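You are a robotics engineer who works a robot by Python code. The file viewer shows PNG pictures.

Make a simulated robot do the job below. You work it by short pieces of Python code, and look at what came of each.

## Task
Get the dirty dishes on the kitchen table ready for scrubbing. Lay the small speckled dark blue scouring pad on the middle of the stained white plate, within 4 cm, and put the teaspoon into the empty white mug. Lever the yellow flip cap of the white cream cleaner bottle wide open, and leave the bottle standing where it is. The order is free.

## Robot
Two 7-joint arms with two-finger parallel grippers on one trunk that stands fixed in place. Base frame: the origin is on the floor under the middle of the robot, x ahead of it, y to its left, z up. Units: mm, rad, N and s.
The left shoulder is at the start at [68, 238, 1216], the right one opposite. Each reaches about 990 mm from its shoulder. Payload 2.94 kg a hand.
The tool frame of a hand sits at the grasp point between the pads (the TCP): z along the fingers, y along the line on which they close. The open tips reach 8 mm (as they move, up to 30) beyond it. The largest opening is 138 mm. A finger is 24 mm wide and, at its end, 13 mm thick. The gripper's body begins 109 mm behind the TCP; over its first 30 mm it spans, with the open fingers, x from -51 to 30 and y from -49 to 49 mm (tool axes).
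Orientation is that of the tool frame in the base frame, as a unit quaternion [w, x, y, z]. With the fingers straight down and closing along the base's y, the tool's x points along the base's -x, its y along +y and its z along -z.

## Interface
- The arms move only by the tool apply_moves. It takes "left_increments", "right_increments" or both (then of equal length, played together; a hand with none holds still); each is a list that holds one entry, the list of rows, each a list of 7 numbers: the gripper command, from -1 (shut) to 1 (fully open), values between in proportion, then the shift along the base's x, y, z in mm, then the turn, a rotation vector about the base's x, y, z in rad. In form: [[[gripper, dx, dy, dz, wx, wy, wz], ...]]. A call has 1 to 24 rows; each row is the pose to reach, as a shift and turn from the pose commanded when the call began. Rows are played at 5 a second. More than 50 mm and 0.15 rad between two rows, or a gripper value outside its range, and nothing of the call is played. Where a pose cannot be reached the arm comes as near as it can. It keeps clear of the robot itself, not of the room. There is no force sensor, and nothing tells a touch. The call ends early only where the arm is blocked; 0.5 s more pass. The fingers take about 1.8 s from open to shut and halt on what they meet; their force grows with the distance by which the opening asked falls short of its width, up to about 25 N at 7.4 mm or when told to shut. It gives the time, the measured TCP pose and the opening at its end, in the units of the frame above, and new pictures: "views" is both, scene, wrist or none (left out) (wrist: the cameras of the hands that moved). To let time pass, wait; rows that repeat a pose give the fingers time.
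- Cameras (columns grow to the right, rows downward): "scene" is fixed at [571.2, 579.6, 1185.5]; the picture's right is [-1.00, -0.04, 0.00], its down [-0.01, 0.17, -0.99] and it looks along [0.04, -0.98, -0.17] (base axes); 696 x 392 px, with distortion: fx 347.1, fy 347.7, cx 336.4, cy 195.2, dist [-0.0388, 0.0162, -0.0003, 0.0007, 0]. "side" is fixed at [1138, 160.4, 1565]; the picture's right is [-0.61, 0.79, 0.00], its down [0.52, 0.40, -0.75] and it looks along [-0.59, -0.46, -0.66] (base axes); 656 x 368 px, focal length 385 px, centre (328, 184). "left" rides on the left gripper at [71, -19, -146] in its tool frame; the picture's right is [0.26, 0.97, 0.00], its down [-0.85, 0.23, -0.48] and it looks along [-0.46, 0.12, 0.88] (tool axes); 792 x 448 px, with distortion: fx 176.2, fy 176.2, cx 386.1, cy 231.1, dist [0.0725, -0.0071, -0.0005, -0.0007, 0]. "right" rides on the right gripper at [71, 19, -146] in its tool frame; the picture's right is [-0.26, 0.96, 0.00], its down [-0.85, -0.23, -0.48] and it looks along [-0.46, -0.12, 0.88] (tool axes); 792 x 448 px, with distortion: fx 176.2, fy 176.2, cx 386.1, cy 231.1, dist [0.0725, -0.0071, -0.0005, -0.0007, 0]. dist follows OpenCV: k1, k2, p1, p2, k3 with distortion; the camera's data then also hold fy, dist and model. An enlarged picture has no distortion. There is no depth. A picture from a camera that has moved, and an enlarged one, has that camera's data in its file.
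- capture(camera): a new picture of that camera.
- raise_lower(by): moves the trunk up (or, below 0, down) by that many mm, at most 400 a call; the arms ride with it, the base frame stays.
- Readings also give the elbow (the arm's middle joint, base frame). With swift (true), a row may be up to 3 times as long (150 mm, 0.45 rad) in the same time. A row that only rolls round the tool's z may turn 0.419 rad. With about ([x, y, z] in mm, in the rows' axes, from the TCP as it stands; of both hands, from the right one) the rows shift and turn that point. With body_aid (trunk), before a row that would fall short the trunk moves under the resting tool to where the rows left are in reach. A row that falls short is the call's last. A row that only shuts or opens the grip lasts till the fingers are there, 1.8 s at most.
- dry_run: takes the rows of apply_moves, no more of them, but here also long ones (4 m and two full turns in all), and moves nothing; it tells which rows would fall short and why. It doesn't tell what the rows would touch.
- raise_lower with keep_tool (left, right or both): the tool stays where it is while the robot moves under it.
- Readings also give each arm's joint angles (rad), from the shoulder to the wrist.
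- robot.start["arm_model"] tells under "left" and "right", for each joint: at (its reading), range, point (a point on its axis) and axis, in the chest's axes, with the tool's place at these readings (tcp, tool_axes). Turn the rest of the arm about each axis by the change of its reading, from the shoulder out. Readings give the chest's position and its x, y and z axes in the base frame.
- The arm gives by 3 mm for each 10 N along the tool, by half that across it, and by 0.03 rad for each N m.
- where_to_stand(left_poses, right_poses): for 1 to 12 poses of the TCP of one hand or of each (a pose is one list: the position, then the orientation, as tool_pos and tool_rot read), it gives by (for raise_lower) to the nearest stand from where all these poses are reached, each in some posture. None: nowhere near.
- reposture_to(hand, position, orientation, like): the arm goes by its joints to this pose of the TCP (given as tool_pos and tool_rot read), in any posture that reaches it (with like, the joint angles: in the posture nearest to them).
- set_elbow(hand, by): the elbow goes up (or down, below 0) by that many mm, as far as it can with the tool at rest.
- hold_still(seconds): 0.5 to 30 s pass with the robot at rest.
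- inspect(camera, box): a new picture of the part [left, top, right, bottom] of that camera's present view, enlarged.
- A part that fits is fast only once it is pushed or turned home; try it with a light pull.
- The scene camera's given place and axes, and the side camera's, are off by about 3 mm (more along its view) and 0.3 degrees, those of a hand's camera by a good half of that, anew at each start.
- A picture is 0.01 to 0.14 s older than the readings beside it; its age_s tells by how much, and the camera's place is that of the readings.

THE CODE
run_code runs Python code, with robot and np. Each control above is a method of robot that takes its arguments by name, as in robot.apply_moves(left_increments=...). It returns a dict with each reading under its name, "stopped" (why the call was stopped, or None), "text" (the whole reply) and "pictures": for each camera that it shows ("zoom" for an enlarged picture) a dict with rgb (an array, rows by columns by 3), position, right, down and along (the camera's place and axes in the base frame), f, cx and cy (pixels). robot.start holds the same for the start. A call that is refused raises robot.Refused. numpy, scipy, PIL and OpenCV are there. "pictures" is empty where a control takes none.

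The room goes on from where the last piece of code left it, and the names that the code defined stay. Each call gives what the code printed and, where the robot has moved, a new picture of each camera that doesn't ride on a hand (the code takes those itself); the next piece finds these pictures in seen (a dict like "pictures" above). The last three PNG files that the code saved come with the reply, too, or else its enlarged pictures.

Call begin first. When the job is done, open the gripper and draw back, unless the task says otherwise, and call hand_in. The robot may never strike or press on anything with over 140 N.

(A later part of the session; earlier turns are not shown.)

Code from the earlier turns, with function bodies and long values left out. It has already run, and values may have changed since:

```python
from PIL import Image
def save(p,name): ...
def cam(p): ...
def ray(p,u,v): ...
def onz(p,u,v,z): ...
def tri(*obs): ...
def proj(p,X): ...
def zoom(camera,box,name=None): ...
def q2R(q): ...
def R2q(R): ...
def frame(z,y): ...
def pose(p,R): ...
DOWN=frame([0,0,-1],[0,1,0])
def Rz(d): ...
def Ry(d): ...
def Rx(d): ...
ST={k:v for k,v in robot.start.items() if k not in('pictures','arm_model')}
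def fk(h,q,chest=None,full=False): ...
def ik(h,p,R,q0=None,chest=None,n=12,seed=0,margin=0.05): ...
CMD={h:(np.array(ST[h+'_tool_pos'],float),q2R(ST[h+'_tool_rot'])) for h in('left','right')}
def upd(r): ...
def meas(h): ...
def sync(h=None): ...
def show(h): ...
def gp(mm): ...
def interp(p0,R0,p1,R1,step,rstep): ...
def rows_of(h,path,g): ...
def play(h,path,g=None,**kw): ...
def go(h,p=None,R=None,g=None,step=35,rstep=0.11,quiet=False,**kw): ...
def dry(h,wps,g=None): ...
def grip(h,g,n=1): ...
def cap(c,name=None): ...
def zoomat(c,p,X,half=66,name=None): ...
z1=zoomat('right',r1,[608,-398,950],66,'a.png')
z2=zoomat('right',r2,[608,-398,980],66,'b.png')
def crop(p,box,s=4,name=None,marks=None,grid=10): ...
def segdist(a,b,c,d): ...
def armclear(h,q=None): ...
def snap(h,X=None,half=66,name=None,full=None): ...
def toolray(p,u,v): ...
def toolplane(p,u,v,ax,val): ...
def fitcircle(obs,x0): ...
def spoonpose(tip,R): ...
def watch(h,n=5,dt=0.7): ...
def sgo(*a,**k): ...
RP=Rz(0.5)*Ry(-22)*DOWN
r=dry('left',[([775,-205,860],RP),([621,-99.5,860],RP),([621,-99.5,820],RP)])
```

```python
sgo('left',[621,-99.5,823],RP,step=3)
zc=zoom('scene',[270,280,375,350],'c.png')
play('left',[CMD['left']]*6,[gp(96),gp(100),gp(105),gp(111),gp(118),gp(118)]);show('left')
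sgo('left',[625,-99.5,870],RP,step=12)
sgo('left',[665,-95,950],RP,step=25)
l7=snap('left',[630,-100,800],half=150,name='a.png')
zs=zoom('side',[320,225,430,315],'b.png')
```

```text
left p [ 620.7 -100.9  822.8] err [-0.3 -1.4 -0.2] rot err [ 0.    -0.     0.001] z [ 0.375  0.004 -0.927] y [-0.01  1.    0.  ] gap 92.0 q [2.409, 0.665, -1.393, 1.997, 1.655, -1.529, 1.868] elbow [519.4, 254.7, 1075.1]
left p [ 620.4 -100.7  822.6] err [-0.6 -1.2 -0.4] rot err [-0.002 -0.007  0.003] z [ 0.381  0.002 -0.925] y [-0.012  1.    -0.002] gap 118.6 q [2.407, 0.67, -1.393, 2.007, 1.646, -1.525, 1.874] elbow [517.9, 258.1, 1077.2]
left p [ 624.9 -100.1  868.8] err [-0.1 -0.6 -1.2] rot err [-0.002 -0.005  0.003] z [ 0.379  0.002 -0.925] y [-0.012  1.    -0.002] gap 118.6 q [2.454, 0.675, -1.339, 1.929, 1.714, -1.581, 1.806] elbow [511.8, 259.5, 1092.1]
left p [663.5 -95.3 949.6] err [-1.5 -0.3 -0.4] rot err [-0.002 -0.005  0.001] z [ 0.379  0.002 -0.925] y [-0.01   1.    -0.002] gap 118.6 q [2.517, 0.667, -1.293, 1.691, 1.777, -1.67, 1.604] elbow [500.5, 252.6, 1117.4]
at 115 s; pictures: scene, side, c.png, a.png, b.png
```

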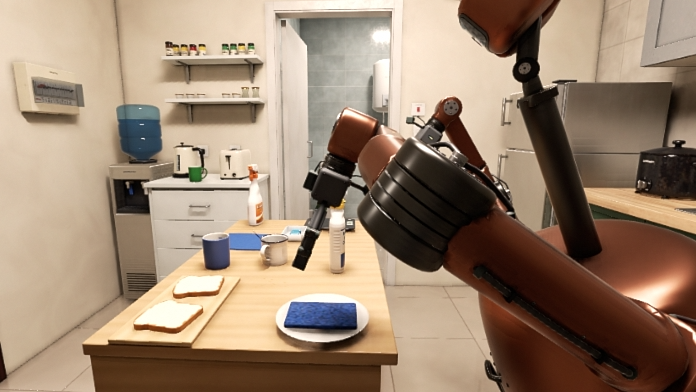

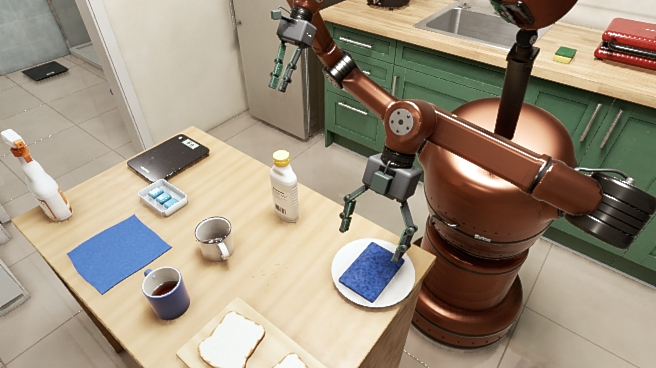

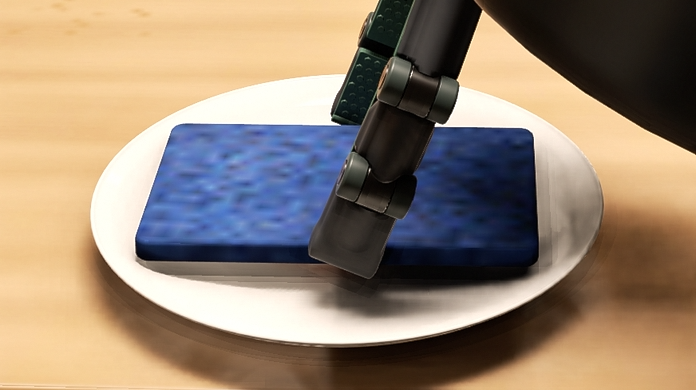

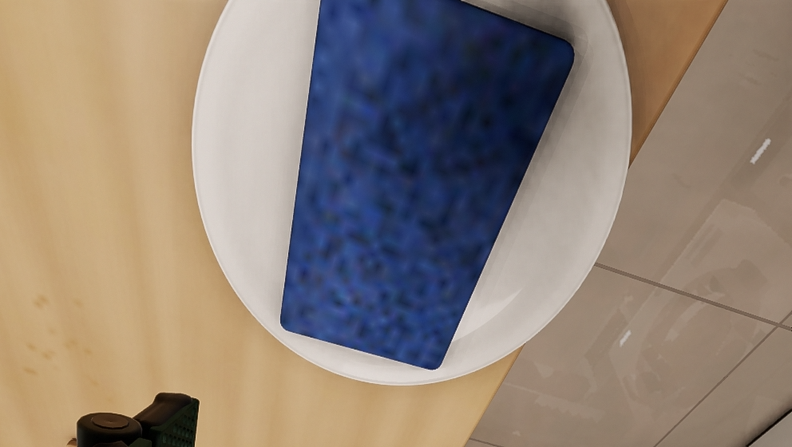

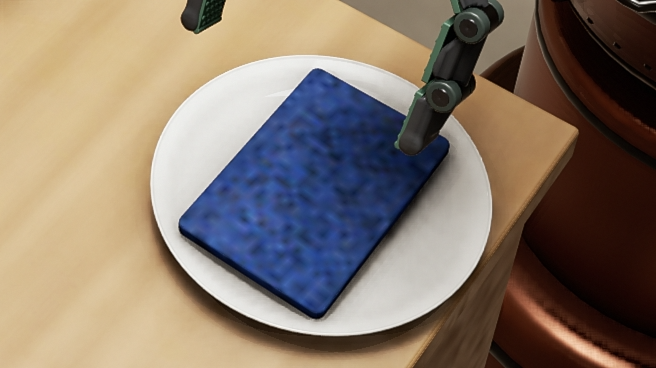

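```python
c=[onz(l7,u,v,803) for u,v in[(279,329),(577,42),(439,372)]];print(c,'pad centre',(c[0]+c[1])/2)
print(fitcircle([(l7,[(228,0),(192,130),(215,260),(290,350),(390,385),(480,367),(560,310),(620,200),(632,110),(607,0)])],[630,-100,798,100]) if 0 else [onz(l7,u,v,797.6) for u,v in[(192,130),(390,385),(632,110)]])
def chest_at(by):
    f=-by/300;pos=np.array([29.9+113.3*f,0,1182.5-296.6*f]);a=0.0826+(0.4075-0.0826)*f
    return pos,np.array([[np.cos(a),0,-np.sin(a)],[0,1,0],[np.sin(a),0,np.cos(a)]])
def RL(t): t=np.radians(t);return frame([0,-np.cos(t),-np.sin(t)],[-1,0,0])
RH=frame([1,0,0],[0,-1,0]);print(RH.as_matrix())
ql=np.array(ST['left_joint angles']);qr=np.array(ST['right_joint angles'])
for by in(-50,-120,-200):
    ch=chest_at(by);print('by',by)
    for t in(15,30):
        for e,q in ik('left',np.array([610,-385,890.]),RL(t),q0=ql,chest=ch,n=3)[:2]: print(' L',t,round(e,1),q,fk('left',q,ch,True)[2][3])
    for nm,p,R in[('camtop',[560,-401,968],RH),('pre',[520,-401,968],RH),('push',[630,-401,1020],Ry(45)*RH)]:
        for e,q in ik('right',np.array(p,float),R,q0=qr,chest=ch,n=3)[:2]: print(' R',nm,round(e,1),q,fk('right',q,ch,True)[2][3])
```

```text
[array([ 707.308, -148.689,  803.   ]), array([556.418, -56.068, 803.   ]), array([705.147, -51.204, 803.   ])] pad centre [ 631.863 -102.378  803.   ]
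[array([ 626.015, -199.475,  797.6  ]), array([727.455, -75.491, 797.6  ]), array([568.594, -22.424, 797.6  ])]
[[ 0.  0.  1.]
 [ 0. -1.  0.]
 [ 1.  0.  0.]]
by -50
 L 15 0.0 [ 1.332  0.073 -1.319  0.873 -0.436  0.48  -1.611] [423.174 158.027 989.542]
 L 15 0.0 [ 1.358  0.118 -1.124  1.188  1.937 -0.42   2.305] [ 434.023  171.477 1007.324]
 L 30 0.0 [ 1.535  0.09  -1.458  0.833 -0.669  0.542 -1.18 ] [ 443.166  142.007 1057.789]
 L 30 0.0 [ 1.686  0.146 -1.468  1.175  2.085 -0.378  2.558] [ 454.163  144.326 1118.017]
 R camtop 0.0 [ 0.606  1.766 -1.333  2.261 -1.005 -1.111 -0.653] [ 134.45  -615.425 1184.328]
 R camtop 0.0 [-0.06   0.212  0.561  2.243 -2.212  0.678 -0.477] [  22.02  -343.894  770.28 ]
 R pre 0.0 [ 0.34   1.819 -1.147  2.329 -1.069 -1.167 -0.633] [ 113.298 -615.806 1197.133]
 R pre 0.0 [-0.173  0.207  0.577  2.314 -2.135  0.648 -0.498] [ -22.672 -341.883  778.206]
 R push 0.0 [ 1.021  1.76  -0.76   1.972 -1.801  0.917  0.705] [ 166.231 -602.282 1224.792]
 R push 0.0 [ 0.77   1.695 -0.452  1.961 -1.829  0.998  0.676] [ 168.826 -607.167 1196.636]
by -120
 L 15 0.0 [ 1.475  0.19  -1.273  1.08  -0.666  0.405 -1.292] [469.77  183.222 951.396]
 L 15 0.0 [ 1.713  0.283 -1.397  1.394  2.189 -0.17   2.442] [ 490.946  189.127 1044.228]
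 L 30 0.0 [ 1.655  0.186 -1.308  0.999 -0.989  0.583 -0.849] [ 482.054  161.271 1015.489]
 L 30 0.0 [ 1.993  0.251 -1.619  1.343  2.288 -0.254  2.636] [ 480.012  147.854 1139.464]
 R camtop 0.0 [ 0.077  0.292  0.722  2.409 -2.257  0.905 -0.255] [  73.809 -375.366  706.793]
 R camtop 0.0 [ 0.077  0.292  0.722  2.409 -2.257  0.905 -0.255] [  73.809 -375.367  706.794]
 R pre 1.1 [ 1.86   2.181 -2.516  2.463 -1.14  -0.941 -0.674] [  49.405 -601.406 1155.683]
 R pre 3.1 [-0.022  0.259  0.781  2.463 -2.137  0.884 -0.312] [  32.773 -365.911  708.512]
 R push 0.0 [-0.023  1.968  0.433  1.921 -1.571  0.917  0.623] [ 156.18  -588.444 1206.953]
 R push 0.0 [ 0.163  1.999  0.224  1.932 -1.546  0.882  0.624] [ 154.045 -584.489 1217.346]
by -200
 L 15 0.0 [ 1.662  0.288 -1.21   1.229 -0.937  0.397 -0.902] [516.357 196.306 916.569]
 L 15 0.0 [ 1.697  0.306 -1.279  1.246 -0.813  0.35  -0.972] [519.161 198.845 929.182]
 L 30 0.0 [ 1.833  0.272 -1.226  1.133 -1.148  0.641 -0.585] [520.717 171.214 979.118]
 L 30 0.0 [ 2.278  0.342 -1.677  1.47   2.401 -0.216  2.727] [ 491.469  152.387 1138.169]
 R camtop 12.7 [ 0.043  0.74   0.869  2.463 -2.166  0.893  0.188] [  81.886 -518.403  721.414]
 R camtop 12.7 [ 0.043  0.74   0.869  2.463 -2.166  0.893  0.187] [  81.891 -518.397  721.407]
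 R pre 24.8 [-0.236  0.816  0.965  2.463 -1.992  0.655  0.17 ] [  -2.192 -537.563  774.955]
 R pre 24.8 [-0.236  0.816  0.965  2.463 -1.992  0.655  0.17 ] [  -2.187 -537.559  774.947]
 R push 0.0 [ 1.243  2.022 -0.552  1.956 -1.434  1.095  0.537] [ 163.674 -588.471 1135.609]
 R push 0.0 [ 0.075  1.859  0.723  1.888 -1.535  1.242  0.549] [ 185.114 -600.594 1095.018]
at 115 s; pictures: none, as the robot has not moved
```

```python
sgo('left',[630,-60,980],Ry(-25)*DOWN,step=25)
r=robot.raise_lower(by=230);upd(r);print(r['text']);sync()
RLg=RL(22)
Pl=np.array([610,-391.5,908.]);zl=RLg.apply([0,0,1])
p0,R0=CMD['left']
path=interp(p0,R0,np.array([610,-215,1010.]),RLg,200,0.5)
for p,R in path: print(p,R.apply([0,0,1]),R.apply([1,0,0]))
r=dry('left',path+[(Pl-110*zl,RLg),(Pl,RLg)])
```

```text
left p [632.1 -61.  979. ] err [ 2.1 -1.  -1. ] rot err [-0.004 -0.008  0.001] z [ 0.429 -0.003 -0.903] y [-0.001  1.    -0.004] gap 118.6 q [2.578, 0.784, -1.264, 1.845, 1.82, -1.693, 1.653] elbow [477.8, 288.3, 1135.9]
time: 119.4
left_tool_pos: [629.3, -62.9, 1210.4]
left_tool_rot: [0.219, 0.0, 0.976, 0.0]
left_finger_gap: 118.6
left_joint angles: [2.044, 0.562, -1.0, 1.567, 1.517, -1.868, 1.435]
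left_elbow: [435.9, 253.7, 1292.0]
right_tool_pos: [397.9, -595.1, 1280.6]
right_tool_rot: [-0.002, 0.953, 0.001, 0.302]
right_finger_gap: 24.0
right_joint angles: [-0.272, 1.709, 1.407, 1.414, -1.485, 1.972, -0.047]
right_elbow: [71.6, -613.8, 1196.4]
trunk travel left (down, up): [-285.0, 449.0]
chest position: [47.4, -0.3, 1115.3]
chest axes: [[0.9911, 0.0001, -0.1331], [0.0, 1.0, 0.0005], [0.1331, -0.0005, 0.9911]]
[ 625.44  -93.32 1170.32] [ 0.209 -0.161 -0.965] [-0.943 -0.296 -0.155]
[ 621.58 -123.74 1130.24] [ 0.033 -0.372 -0.927] [-0.844 -0.507  0.174]
[ 617.72 -154.16 1090.16] [-0.07  -0.596 -0.8  ] [-0.626 -0.598  0.501]
[ 613.86 -184.58 1050.08] [-0.082 -0.793 -0.604] [-0.326 -0.551  0.768]
[ 610. -215. 1010.] [ 0.    -0.927 -0.375] [ 0.    -0.375  0.927]
every row is in reach
at 119 s; pictures: scene, side
```

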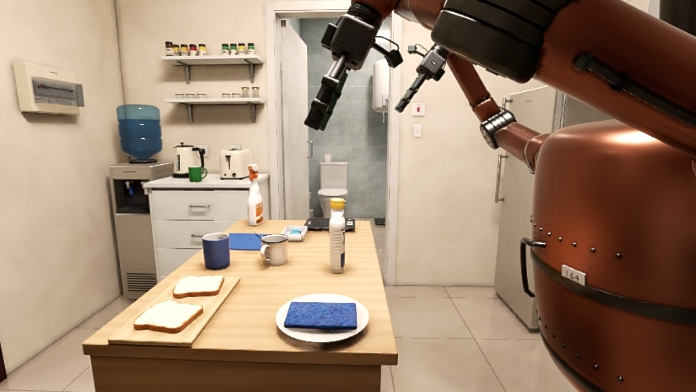

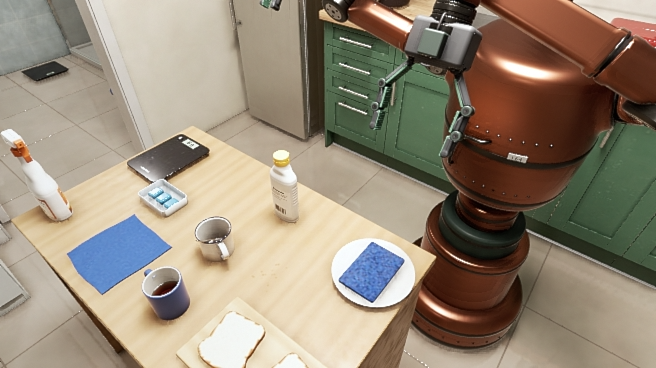

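```python
sgo('left',[610,-215,1010],RLg,g=gp(90),step=30,rstep=0.09)
sgo('left',Pl-110*zl,RLg,step=20)
watch('left',2)
l8=snap('left',[609,-401,985],half=66,name='a.png',full='b.png')
l8b=snap('left',[609,-401,880],half=110,name='c.png')
```

```text
left p [ 612.  -213.7 1009.1] err [ 2.   1.3 -0.9] rot err [-0.004  0.005 -0.005] z [-0.007 -0.929 -0.371] y [-1.     0.005  0.005] gap 90.2 q [1.368, 0.59, -0.953, 1.749, 1.717, -0.675, 2.793] elbow [446.7, 337.3, 1042.4]
left p [ 611.1 -289.2  950.2] err [1.1   0.31  0.993] rot err [-0.002  0.003 -0.006] z [-0.006 -0.928 -0.373] y [-1.     0.006  0.003] gap 90.2 q [1.363, 0.396, -1.047, 1.576, 1.632, -0.592, 2.756] elbow [451.2, 269.2, 1021.0]
127.1 [ 611.2 -289.1  950.2] [48.3, -0.5, 1113.6]
127.8 [ 611.3 -289.   950.3] [48.3, -0.5, 1113.6]
at 128 s; pictures: scene, side, b.png, a.png, c.png
```

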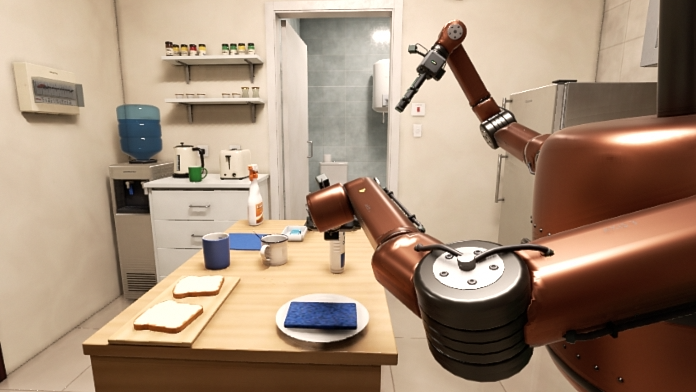

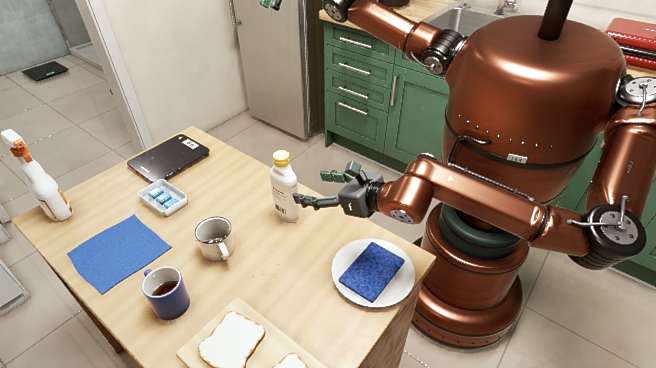

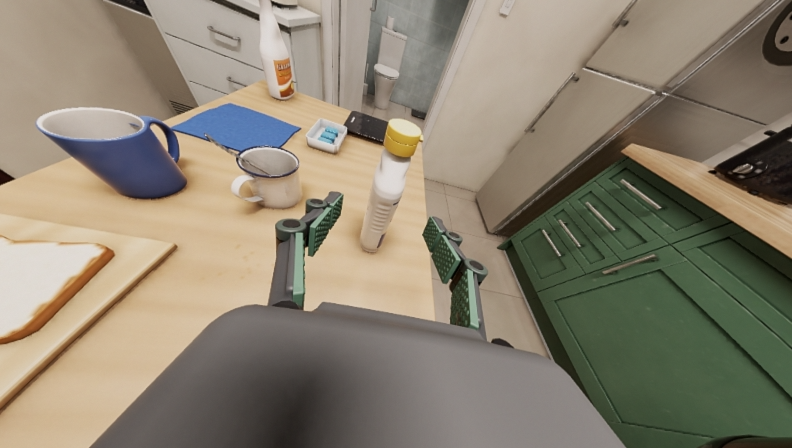

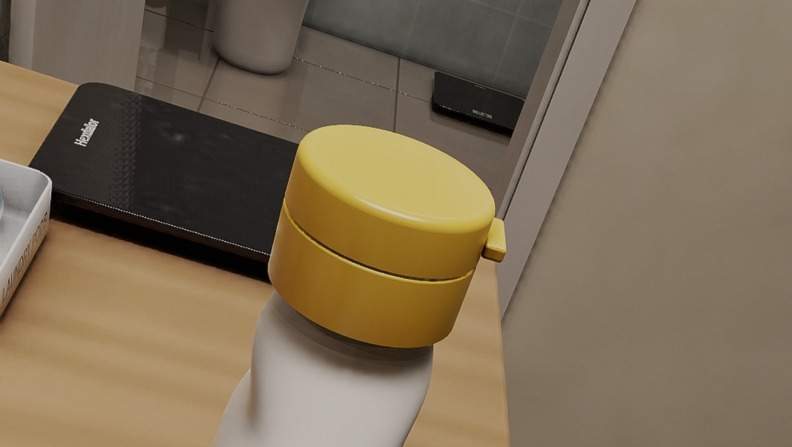

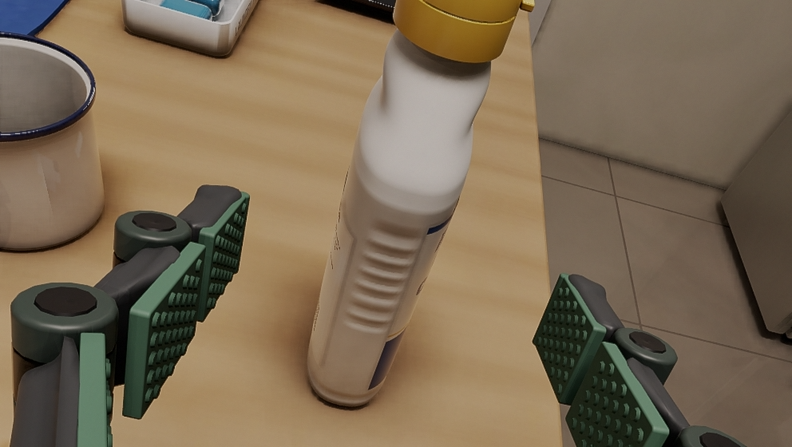

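```python
def ony(p,u,v,y):
    o,d=ray(p,u,v); return o+d*(y-o[1])/d[1]
def onx(p,u,v,x):
    o,d=ray(p,u,v); return o+d*(x-o[0])/d[0]
print('body',[ony(l8b,u,v,-401.5) for u,v in[(347,180),(459,200),(330,250),(434,262),(313,335),(402,335)]])
print('cap',[ony(l8,u,v,-401.5) for u,v in[(284,200),(476,265),(300,145),(495,205),(268,270)]])
print('tab',[ony(l8,u,v,-395.2) for u,v in[(507,252),(502,262),(486,246),(482,256)]], tri((l8,507,252),(z1,415,283),(z2,394,129.5)))
print('fingers',toolplane(l8b,249,194,0,12),toolplane(l8b,559,275,0,12))
crop(l8,(420,180,540,300),6,'a.png')
```

```text
body [array([ 634.397, -401.5  ,  895.936]), array([ 585.949, -401.5  ,  900.962]), array([ 634.779, -401.5  ,  853.252]), array([ 585.715, -401.5  ,  862.225]), array([ 633.43 , -401.5  ,  786.399]), array([ 586.685, -401.5  ,  804.074])]
cap [array([ 631.84 , -401.5  ,  981.954]), array([ 592.032, -401.5  ,  981.026]), array([ 631.341, -401.5  ,  992.096]), array([ 592.811, -401.5  ,  992.472]), array([ 631.679, -401.5  ,  968.14 ])]
tab [array([ 588.492, -395.2  ,  987.46 ]), array([ 588.662, -395.2  ,  985.465]), array([ 592.716, -395.2  ,  987.359]), array([ 592.733, -395.2  ,  985.421])] (array([ 588.051, -395.273,  986.69 ]), [0.8, 0.8, 0.3])
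fingers [ 12.    -46.331  17.732] [12.    39.921 17.039]
at 128 s; pictures: a.png
```

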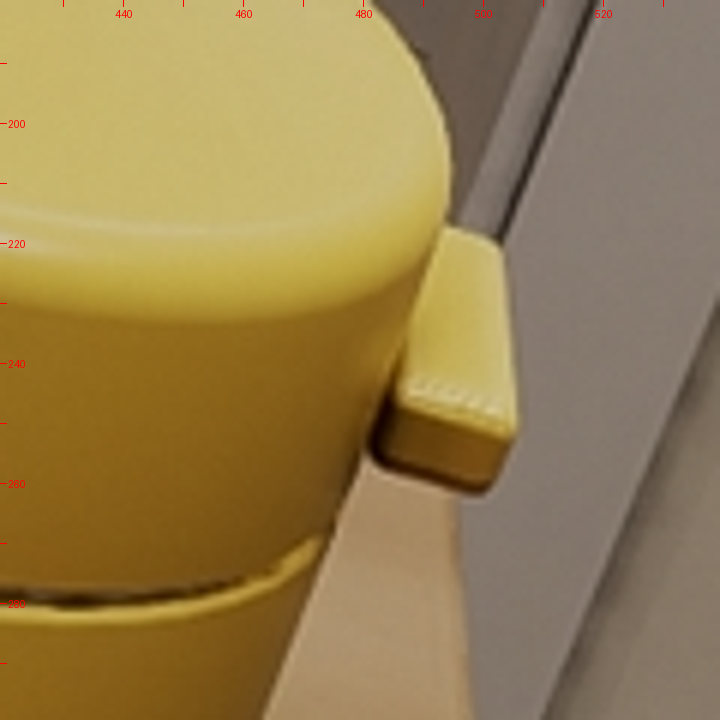

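```python
Pl=np.array([608,-391.5,906.])
sgo('left',Pl-50*zl,RLg,step=15)
sgo('left',Pl,RLg,step=10)
play('left',[CMD['left']]*4,[gp(80),gp(70),gp(60),gp(60)]);show('left')
l9=snap('left',[609,-401,900],half=80,name='a.png',full='b.png')
zs=zoom('side',[245,140,365,235],'c.png')
```

```text
left p [ 608.  -344.9  922.2] err [ 0.     0.241 -2.53 ] rot err [-0.002  0.005 -0.007] z [-0.009 -0.928 -0.373] y [-1.     0.007  0.005] gap 90.2 q [1.377, 0.248, -1.073, 1.424, 1.599, -0.564, 2.724] elbow [445.6, 216.0, 1006.6]
left p [ 609.  -392.4  903.8] err [ 1.  -0.9 -2.2] rot err [-0.002  0.005 -0.007] z [-0.009 -0.928 -0.373] y [-1.     0.007  0.005] gap 90.2 q [1.405, 0.108, -1.075, 1.241, 1.634, -0.55, 2.637] elbow [439.5, 162.0, 1005.8]
left p [ 609.  -392.4  903.7] err [ 1.  -0.9 -2.3] rot err [0.001 0.006 0.003] z [ 0.001 -0.927 -0.375] y [-1.    -0.003  0.006] gap 60.3 q [1.407, 0.112, -1.086, 1.25, 1.616, -0.541, 2.665] elbow [434.4, 161.9, 1007.4]
at 133 s; pictures: scene, side, b.png, a.png, c.png
```

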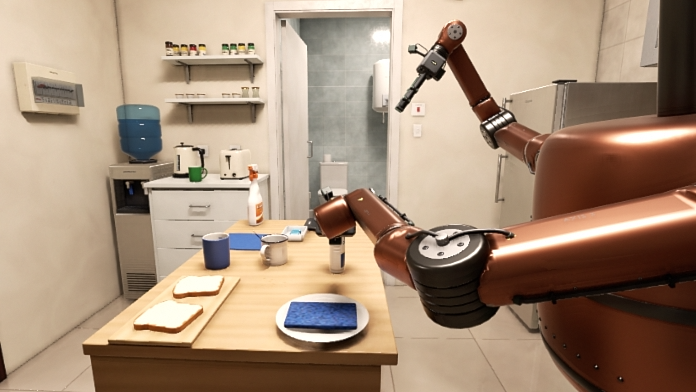

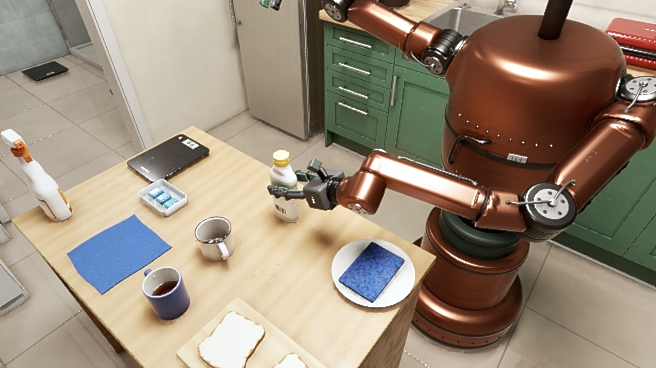

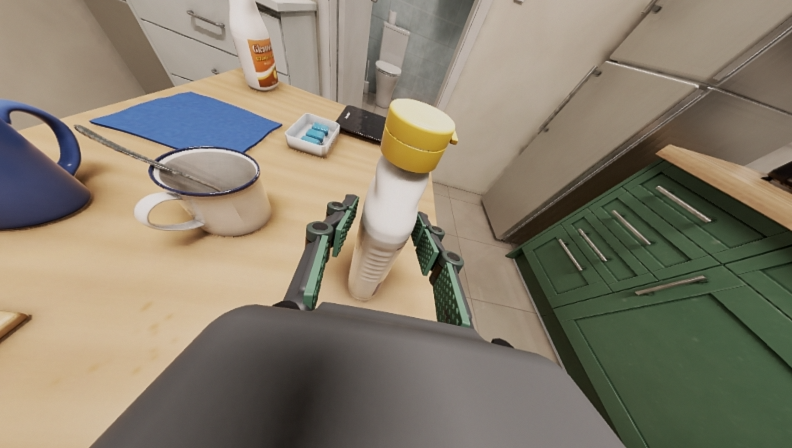

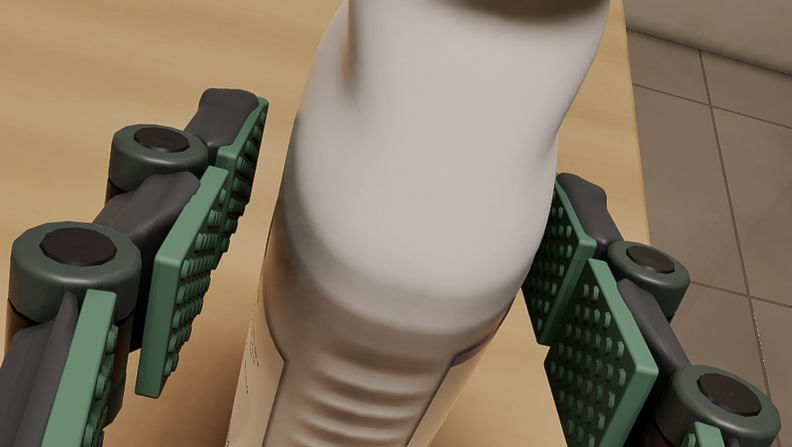

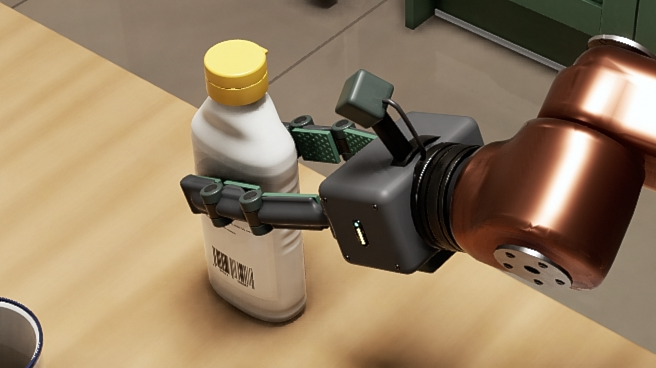

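```python
P,R=l9['tcp']
f1=toolplane(l9,268,99,0,12);f2=toolplane(l9,237,150,0,12);f3=toolplane(l9,596,240,0,12)
print(f1,f2,f3,[P+R.apply(f) for f in(f1,f2,f3)])
print('body',[ony(l9,u,v,-395) for u,v in[(262,270),(276,200),(520,290),(500,325),(225,440)]])
lc0=snap('left',[600,-401,985],half=66,name='a.png')
```

```text
[ 12.    -30.708  27.976] [ 12.    -32.065  -2.576] [12.    34.692 -2.955] [array([ 639.806, -422.738,  904.158]), array([ 641.138, -394.415,  915.613]), array([ 574.382, -394.27 ,  916.123])]
body [array([ 632.719, -395.   ,  883.655]), array([ 632.819, -395.   ,  904.977]), array([ 581.936, -395.   ,  896.646]), array([ 581.787, -395.   ,  884.202]), array([ 633.148, -395.   ,  808.123])]
at 133 s; pictures: a.png
```

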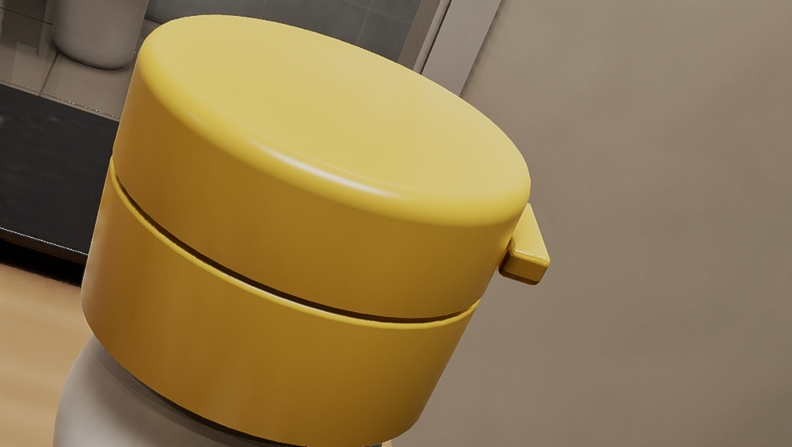

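```python
play('left',[CMD['left']]*6,[gp(56),gp(52),gp(48),gp(44),gp(44),gp(44)]);show('left')
play('left',[CMD['left']]*4,[gp(40.5)]*4);show('left')
lc1=zoom('left',[366,97,498,171],'a.png')
lc1=snap('left',[600,-401,985],half=66,name='a.png')
l10=snap('left',[609,-401,900],half=80,name='b.png')
zs=zoom('side',[245,140,365,235],'c.png')
```

```text
left p [ 609.3 -392.5  903.7] err [ 1.3 -1.  -2.3] rot err [0.003 0.    0.003] z [ 0.003 -0.926 -0.378] y [-1.    -0.003  0.   ] gap 44.9 q [1.408, 0.112, -1.087, 1.251, 1.609, -0.539, 2.669] elbow [434.4, 161.9, 1007.4]
left p [ 609.  -392.4  903.7] err [ 1.  -0.9 -2.3] rot err [ 0.001 -0.001  0.004] z [ 0.004 -0.927 -0.375] y [-1.    -0.004 -0.001] gap 44.9 q [1.407, 0.113, -1.089, 1.255, 1.606, -0.536, 2.67] elbow [440.3, 166.3, 1004.6]
at 136 s; pictures: scene, side, a.png, b.png, c.png
```

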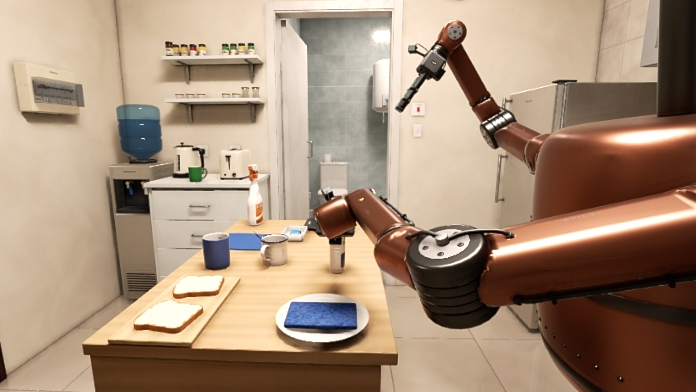

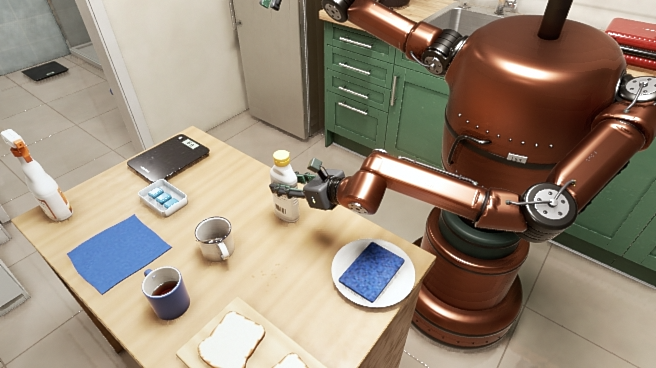

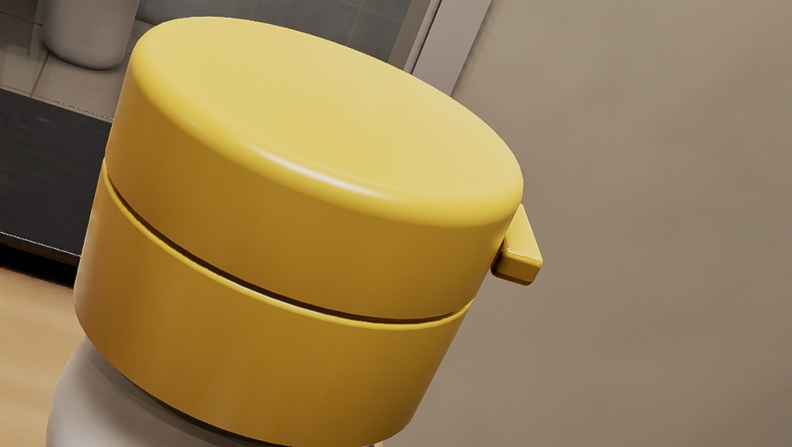

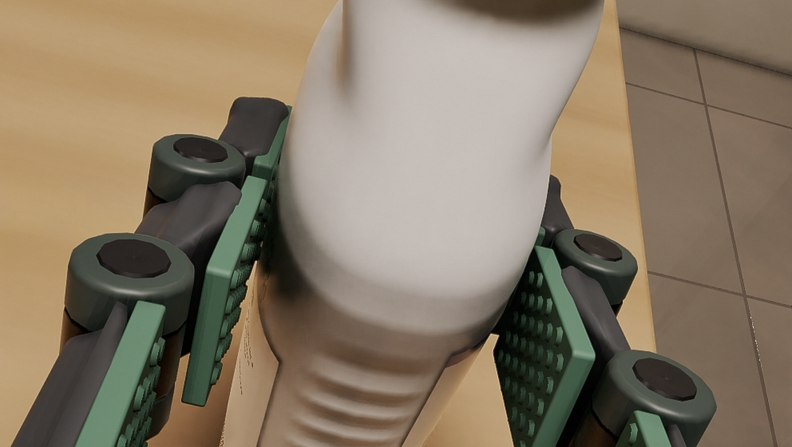

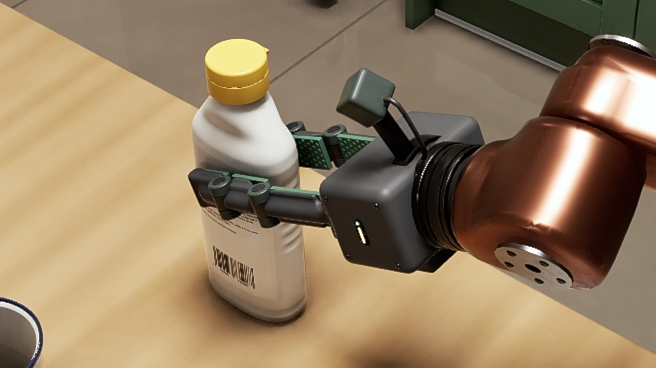

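```python
def RV(pitch,yaw=0): return Rz(yaw)*Ry(pitch)*frame([1,0,0],[0,0,-1])
E=np.array([0,69.5,8.5])
def epose(e,pitch,yaw=0):
    R=RV(pitch,yaw);return np.array(e,float)-R.apply(E),R
print(RV(8).as_matrix())
p0,R0=CMD['right']
pa,Ra=epose([545,-430,1020],15,5)
path=interp(p0,R0,pa,Ra,200,0.5)
for p,R in path: print(p,R.apply([0,0,1]),R.apply([1,0,0]))
rest=[epose([565,-401.5,978],8),epose([590,-401.5,980],8),epose([597,-401.5,1003],12),epose([625,-401.5,1010],25),epose([655,-401.5,995],45)]
r=dry('right',path+rest)
qr=np.array(ST['right_joint angles'])
for p,R in path+rest:
    e,qr=ik('right',p,R,q0=qr,n=1)[0];print(round(e,1),qr,fk('right',qr,full=True)[2][3])
```

```text
[[ 0.    -0.139  0.99 ]
 [-1.     0.     0.   ]
 [ 0.    -0.99  -0.139]]
[ 437.11  -553.612 1232.783] [ 0.683  0.127 -0.719] [ 0.707 -0.361  0.608]
[ 476.32  -512.124 1184.966] [ 0.796  0.185 -0.577] [ 0.527 -0.68   0.509]
[ 515.53  -470.636 1137.149] [ 0.894  0.17  -0.414] [ 0.309 -0.904  0.294]
[ 554.74  -429.148 1089.332] [ 0.962  0.084 -0.259] [ 0.087 -0.996 -0.   ]
every row is in reach
0.0 [-0.432  1.577  1.378  1.622 -1.325  1.636  0.388] [  36.461 -622.105 1155.467]
0.0 [-0.324  1.426  1.177  1.843 -1.373  1.349  0.815] [  26.703 -623.315 1095.612]
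0.0 [-0.238  1.285  0.979  2.055 -1.588  1.076  1.298] [  25.609 -616.01  1037.497]
0.0 [-0.058  1.113  0.727  2.247 -2.036  0.979  1.887] [  55.857 -595.327  964.108]
0.0 [ 0.131  0.62   0.64   2.385 -2.372  1.122  1.691] [ 101.988 -480.747  816.399]
0.0 [ 0.192  0.628  0.593  2.329 -2.409  1.118  1.687] [ 125.253 -480.513  819.491]
0.0 [ 0.224  0.906  0.521  2.286 -2.372  1.15   1.93 ] [ 136.923 -549.919  894.668]
0.0 [ 0.406  1.361  0.206  2.069 -2.167  1.118  2.189] [ 167.468 -608.995 1052.784]
0.0 [ 0.995  1.47  -0.461  1.722 -1.868  1.215  2.084] [ 239.777 -589.541 1137.943]
at 136 s; pictures: scene, side
```

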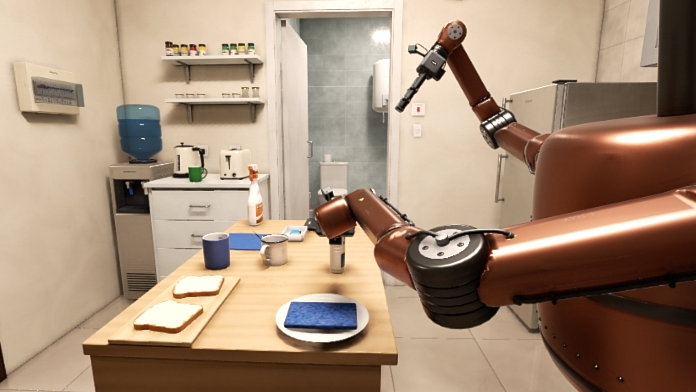

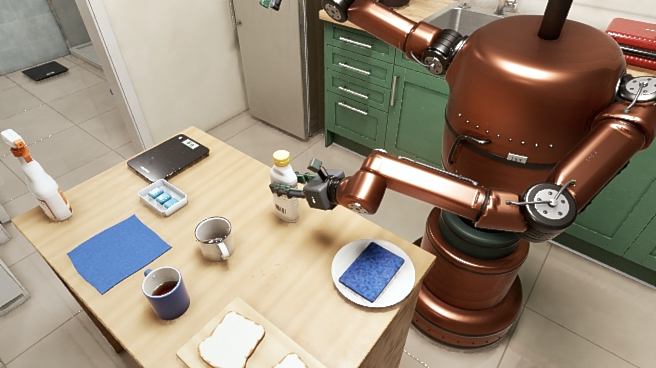

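```python
sgo('right',pa,Ra,g=1.0,step=25,rstep=0.08)
sgo('right',*epose([560,-403,985],8),step=10,rstep=0.04)
watch('right',2);show('left')
LB=[385,85,517,160]
lz=zoom('left',[400,90,560,200],'a.png');lz['tcp']=meas('left')
rz=snap('right',[580,-401,985],half=66,name='b.png')
zs=zoom('side',[255,110,355,185],'c.png')
```

```text
right p [ 553.8 -429.7 1091.2] err [-0.94  -0.552  1.868] rot err [-0.006  0.001  0.002] z [ 0.962  0.085 -0.26 ] y [-0.259 -0.029 -0.965] gap 137.7 q [-0.178, 1.222, 0.754, 2.236, -2.018, 0.862, 1.958] elbow [35.3, -606.3, 1005.0]
right p [ 561.3 -404.2 1055.5] err [ 0.045 -1.2    0.493] rot err [-0.003  0.003  0.003] z [ 0.99   0.003 -0.143] y [-0.143 -0.003 -0.99 ] gap 137.7 q [-0.089, 1.066, 0.592, 2.393, -2.424, 0.89, 2.169] elbow [48.4, -584.4, 941.7]
143.2 [ 561.2 -404.1 1055.3] [48.5, -1.2, 1112.2]
143.9 [ 561.2 -404.1 1055.3] [48.5, -1.2, 1112.2]
left p [ 608.9 -392.2  903.8] err [ 0.9 -0.7 -2.2] rot err [ 0.    -0.     0.002] z [ 0.002 -0.927 -0.375] y [-1.    -0.002 -0.   ] gap 44.9 q [1.41, 0.115, -1.089, 1.258, 1.604, -0.538, 2.677] elbow [443.0, 163.4, 1003.4]
at 144 s; pictures: scene, side, a.png, b.png, c.png
```

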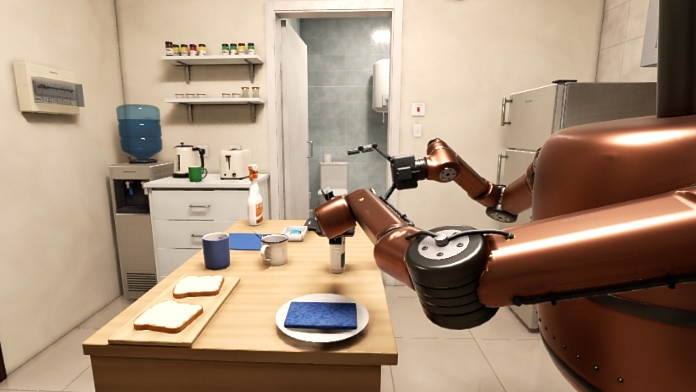

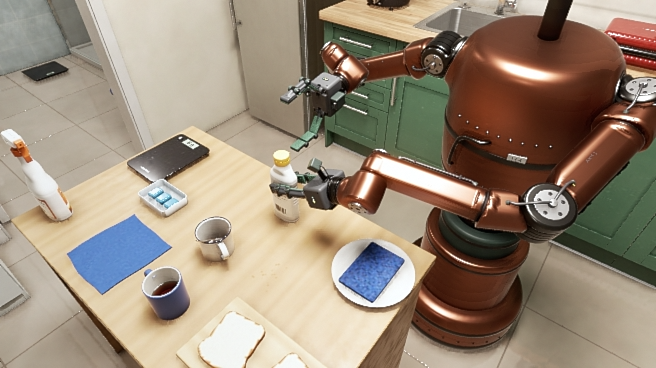

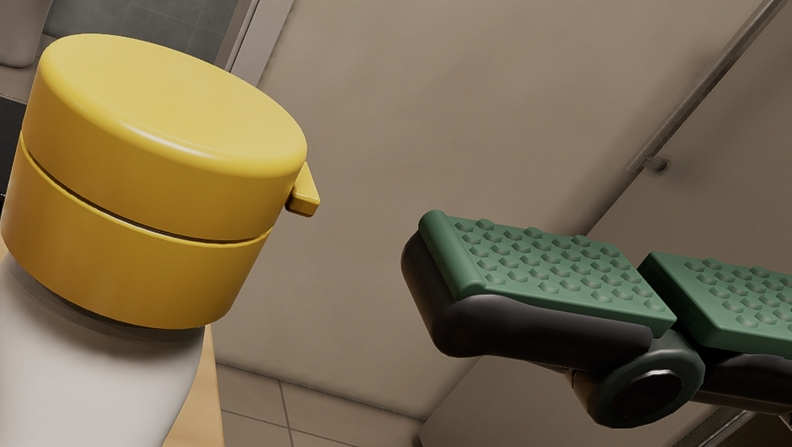

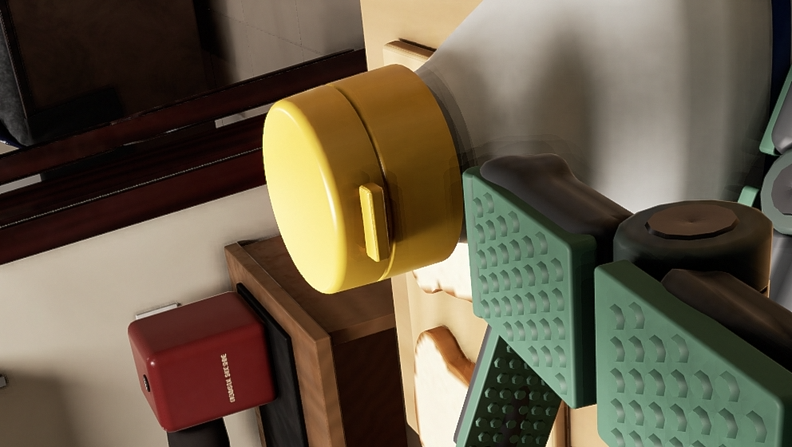

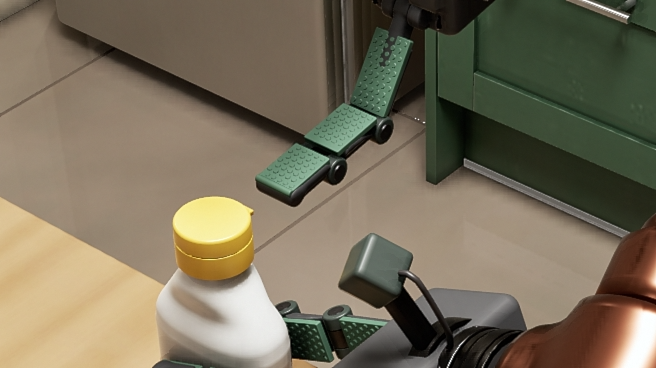

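```python
a=tri((lz,474,289),(rz,474,313));b=tri((lz,434,211),(rz,463,171));print('pad +y',a,'pad -y',b)
c=tri((lz,319,204),(rz,379,261));d=tri((lz,306,163),(rz,369,184));print('tab top +y',c,'-y',d)
e=tri((lz,312,216),(rz,389,257));print('tab bottom +y',e)
P,R=meas('right');print('E model',P+R.apply(E))
crop(lz,(260,140,520,370),4,'a.png');crop(rz,(340,140,540,340),4,'b.png')
```

```text
pad +y (array([ 561.196, -391.715,  983.77 ]), [0.4, 0.4]) pad -y (array([ 560.987, -415.932,  984.128]), [0.1, 0.1])
tab top +y (array([ 588.015, -392.747,  987.744]), [0.1, 0.1]) -y (array([ 587.676, -407.6  ,  987.768]), [0.4, 0.4])
tab bottom +y (array([ 587.945, -392.984,  985.89 ]), [0.1, 0.1])
E model [ 559.562 -404.439  985.302]
at 144 s; pictures: a.png, b.png
```

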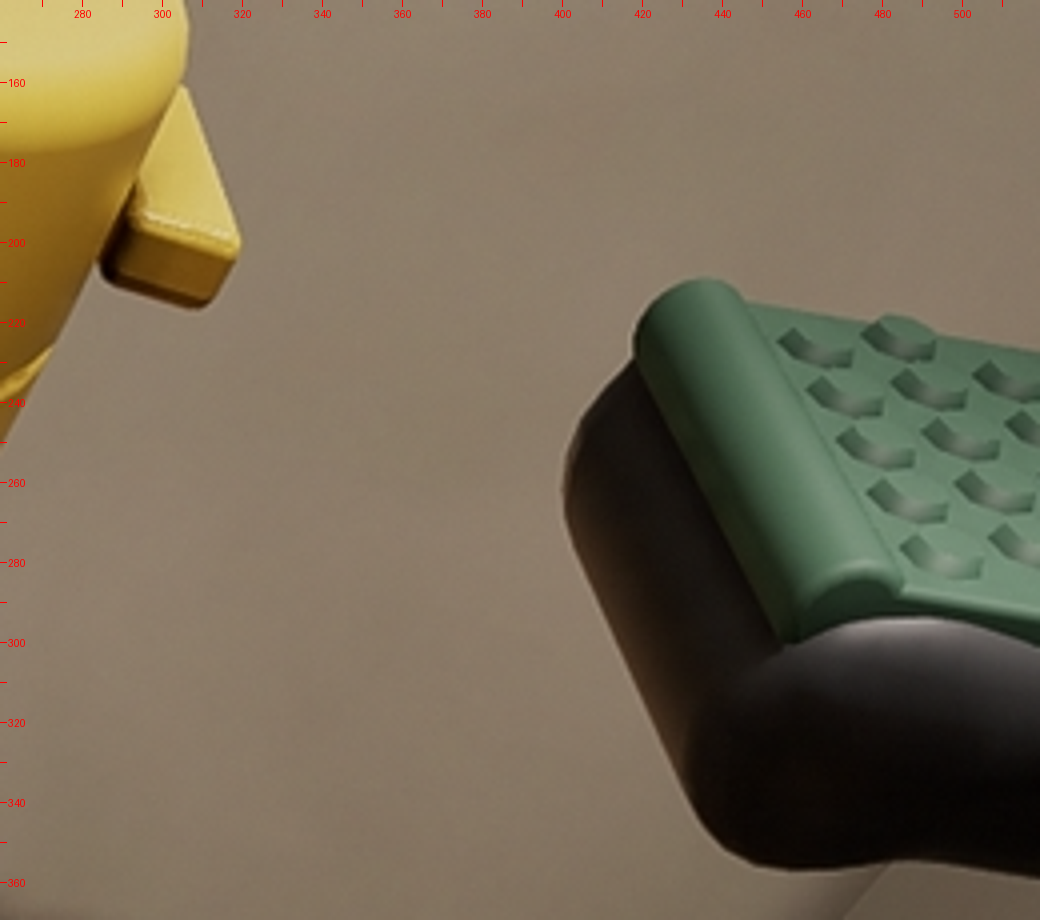

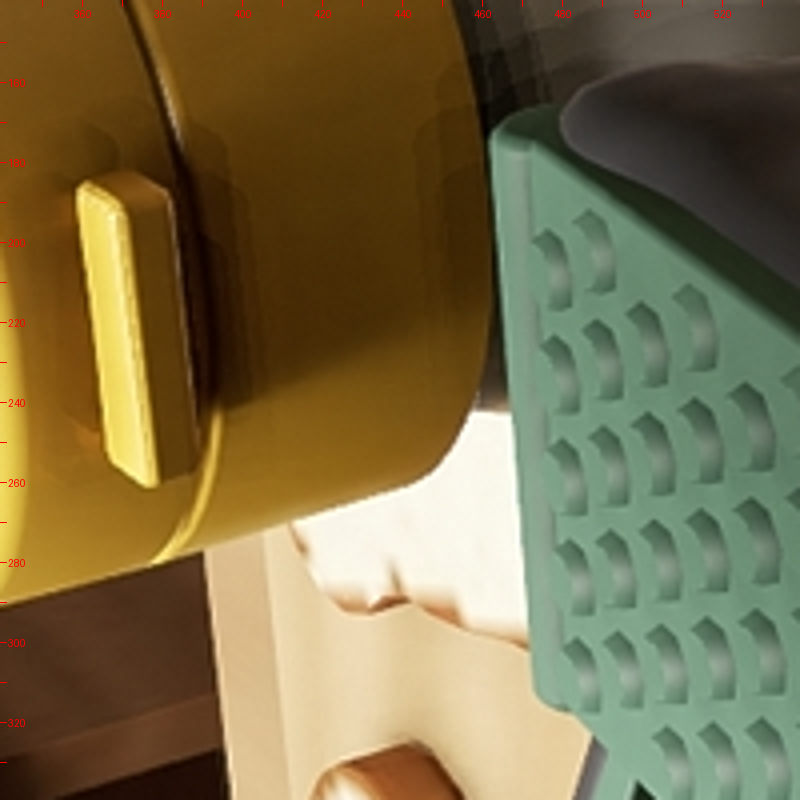

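```python
play('left',[CMD['left']]*3,[gp(37.4)]*3);show('left')
def ego(e,pitch,**k):
    k.setdefault('step',4);k.setdefault('rstep',0.03)
    sgo('right',*epose(e,pitch),quiet=True,**k)
    P,R=meas('right');Pl_,Rl_=meas('left')
    print('cmd',np.array(e,float),pitch,'E',P+R.apply(E),'rot',(R*RV(pitch).inv()).as_rotvec(),'gap',ST['right_finger_gap'],'| L',Pl_,(Rl_*RLg.inv()).as_rotvec(),ST['left_finger_gap'])
def look(box=(375,85,520,180),r=True,s=False):
    global lz,rz,zs
    lz=zoom('left',box,'a.png')
    if r: rz=snap('right',[598,-401,988],half=66,name='b.png')
    if s: zs=zoom('side',[255,130,325,180],'c.png')
ego([583,-399.5,981],11)
look()
```

```text
left p [ 609.2 -392.7  903.8] err [ 1.2 -1.2 -2.2] rot err [0.004 0.001 0.004] z [ 0.004 -0.926 -0.378] y [-1.    -0.004  0.001] gap 44.9 q [1.412, 0.113, -1.087, 1.253, 1.609, -0.541, 2.674] elbow [441.1, 162.7, 1005.6]
cmd [ 583.  -399.5  981. ] 11 E [ 583.215 -399.672  982.082] rot [-0.001  0.005 -0.001] gap 137.7 | L [ 609.3 -392.7  903.8] [0.004 0.001 0.004] 44.9
at 147 s; pictures: scene, side, a.png, b.png
```

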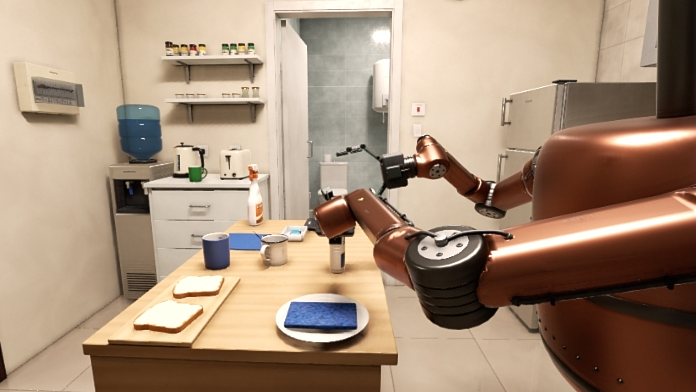

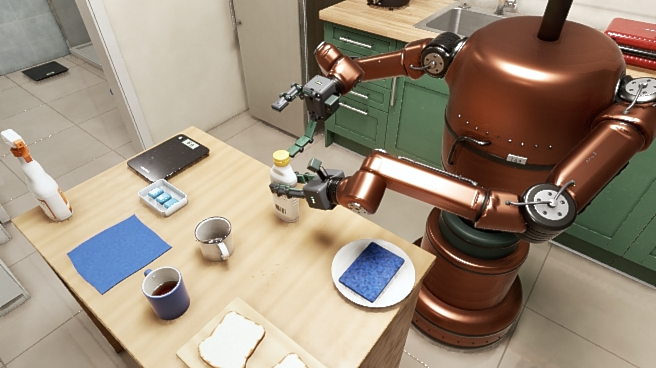

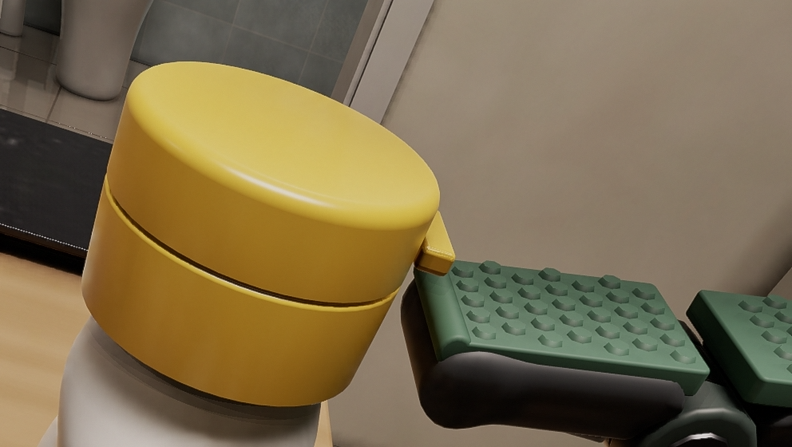

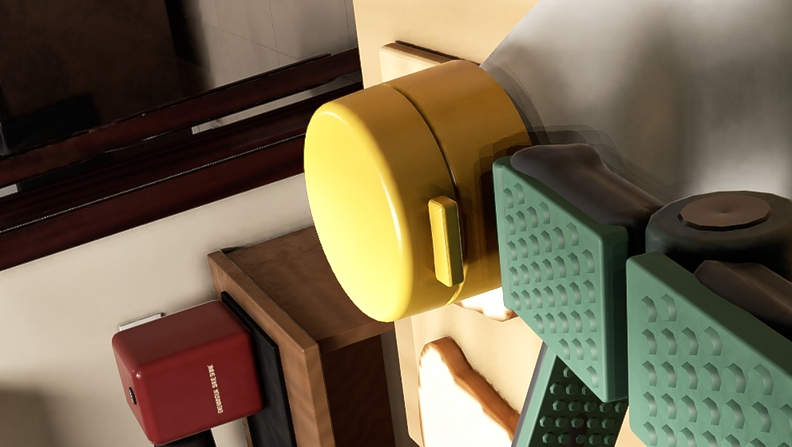

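```python
print('lip +y',tri((lz,456,339),(rz,503,303)),'tab top +y',tri((lz,455,260),(rz,452,286)),'tab bottom',tri((lz,445,275),(rz,464,281)))
ego([587,-399.5,981.5],11,step=2)
look(r=False);Image.fromarray(lz['rgb']).save('c.png')
ego([589,-399.5,981.5],11,step=2)
look()
```

```text
lip +y (array([ 583.423, -390.881,  981.619]), [0.6, 0.6]) tab top +y (array([ 586.809, -394.979,  988.28 ]), [1.0, 1.0]) tab bottom (array([ 586.88 , -395.153,  986.264]), [1.0, 1.0])
cmd [ 587.  -399.5  981.5] 11 E [ 586.601 -400.968  982.183] rot [-0.001  0.005  0.001] gap 137.7 | L [ 609.3 -392.8  903.8] [0.005 0.001 0.006] 44.9
cmd [ 589.  -399.5  981.5] 11 E [ 589.101 -401.968  981.083] rot [-0.001  0.005  0.001] gap 137.7 | L [ 609.4 -392.8  903.8] [0.005 0.001 0.006] 44.9
at 148 s; pictures: scene, side, c.png, a.png, b.png
```

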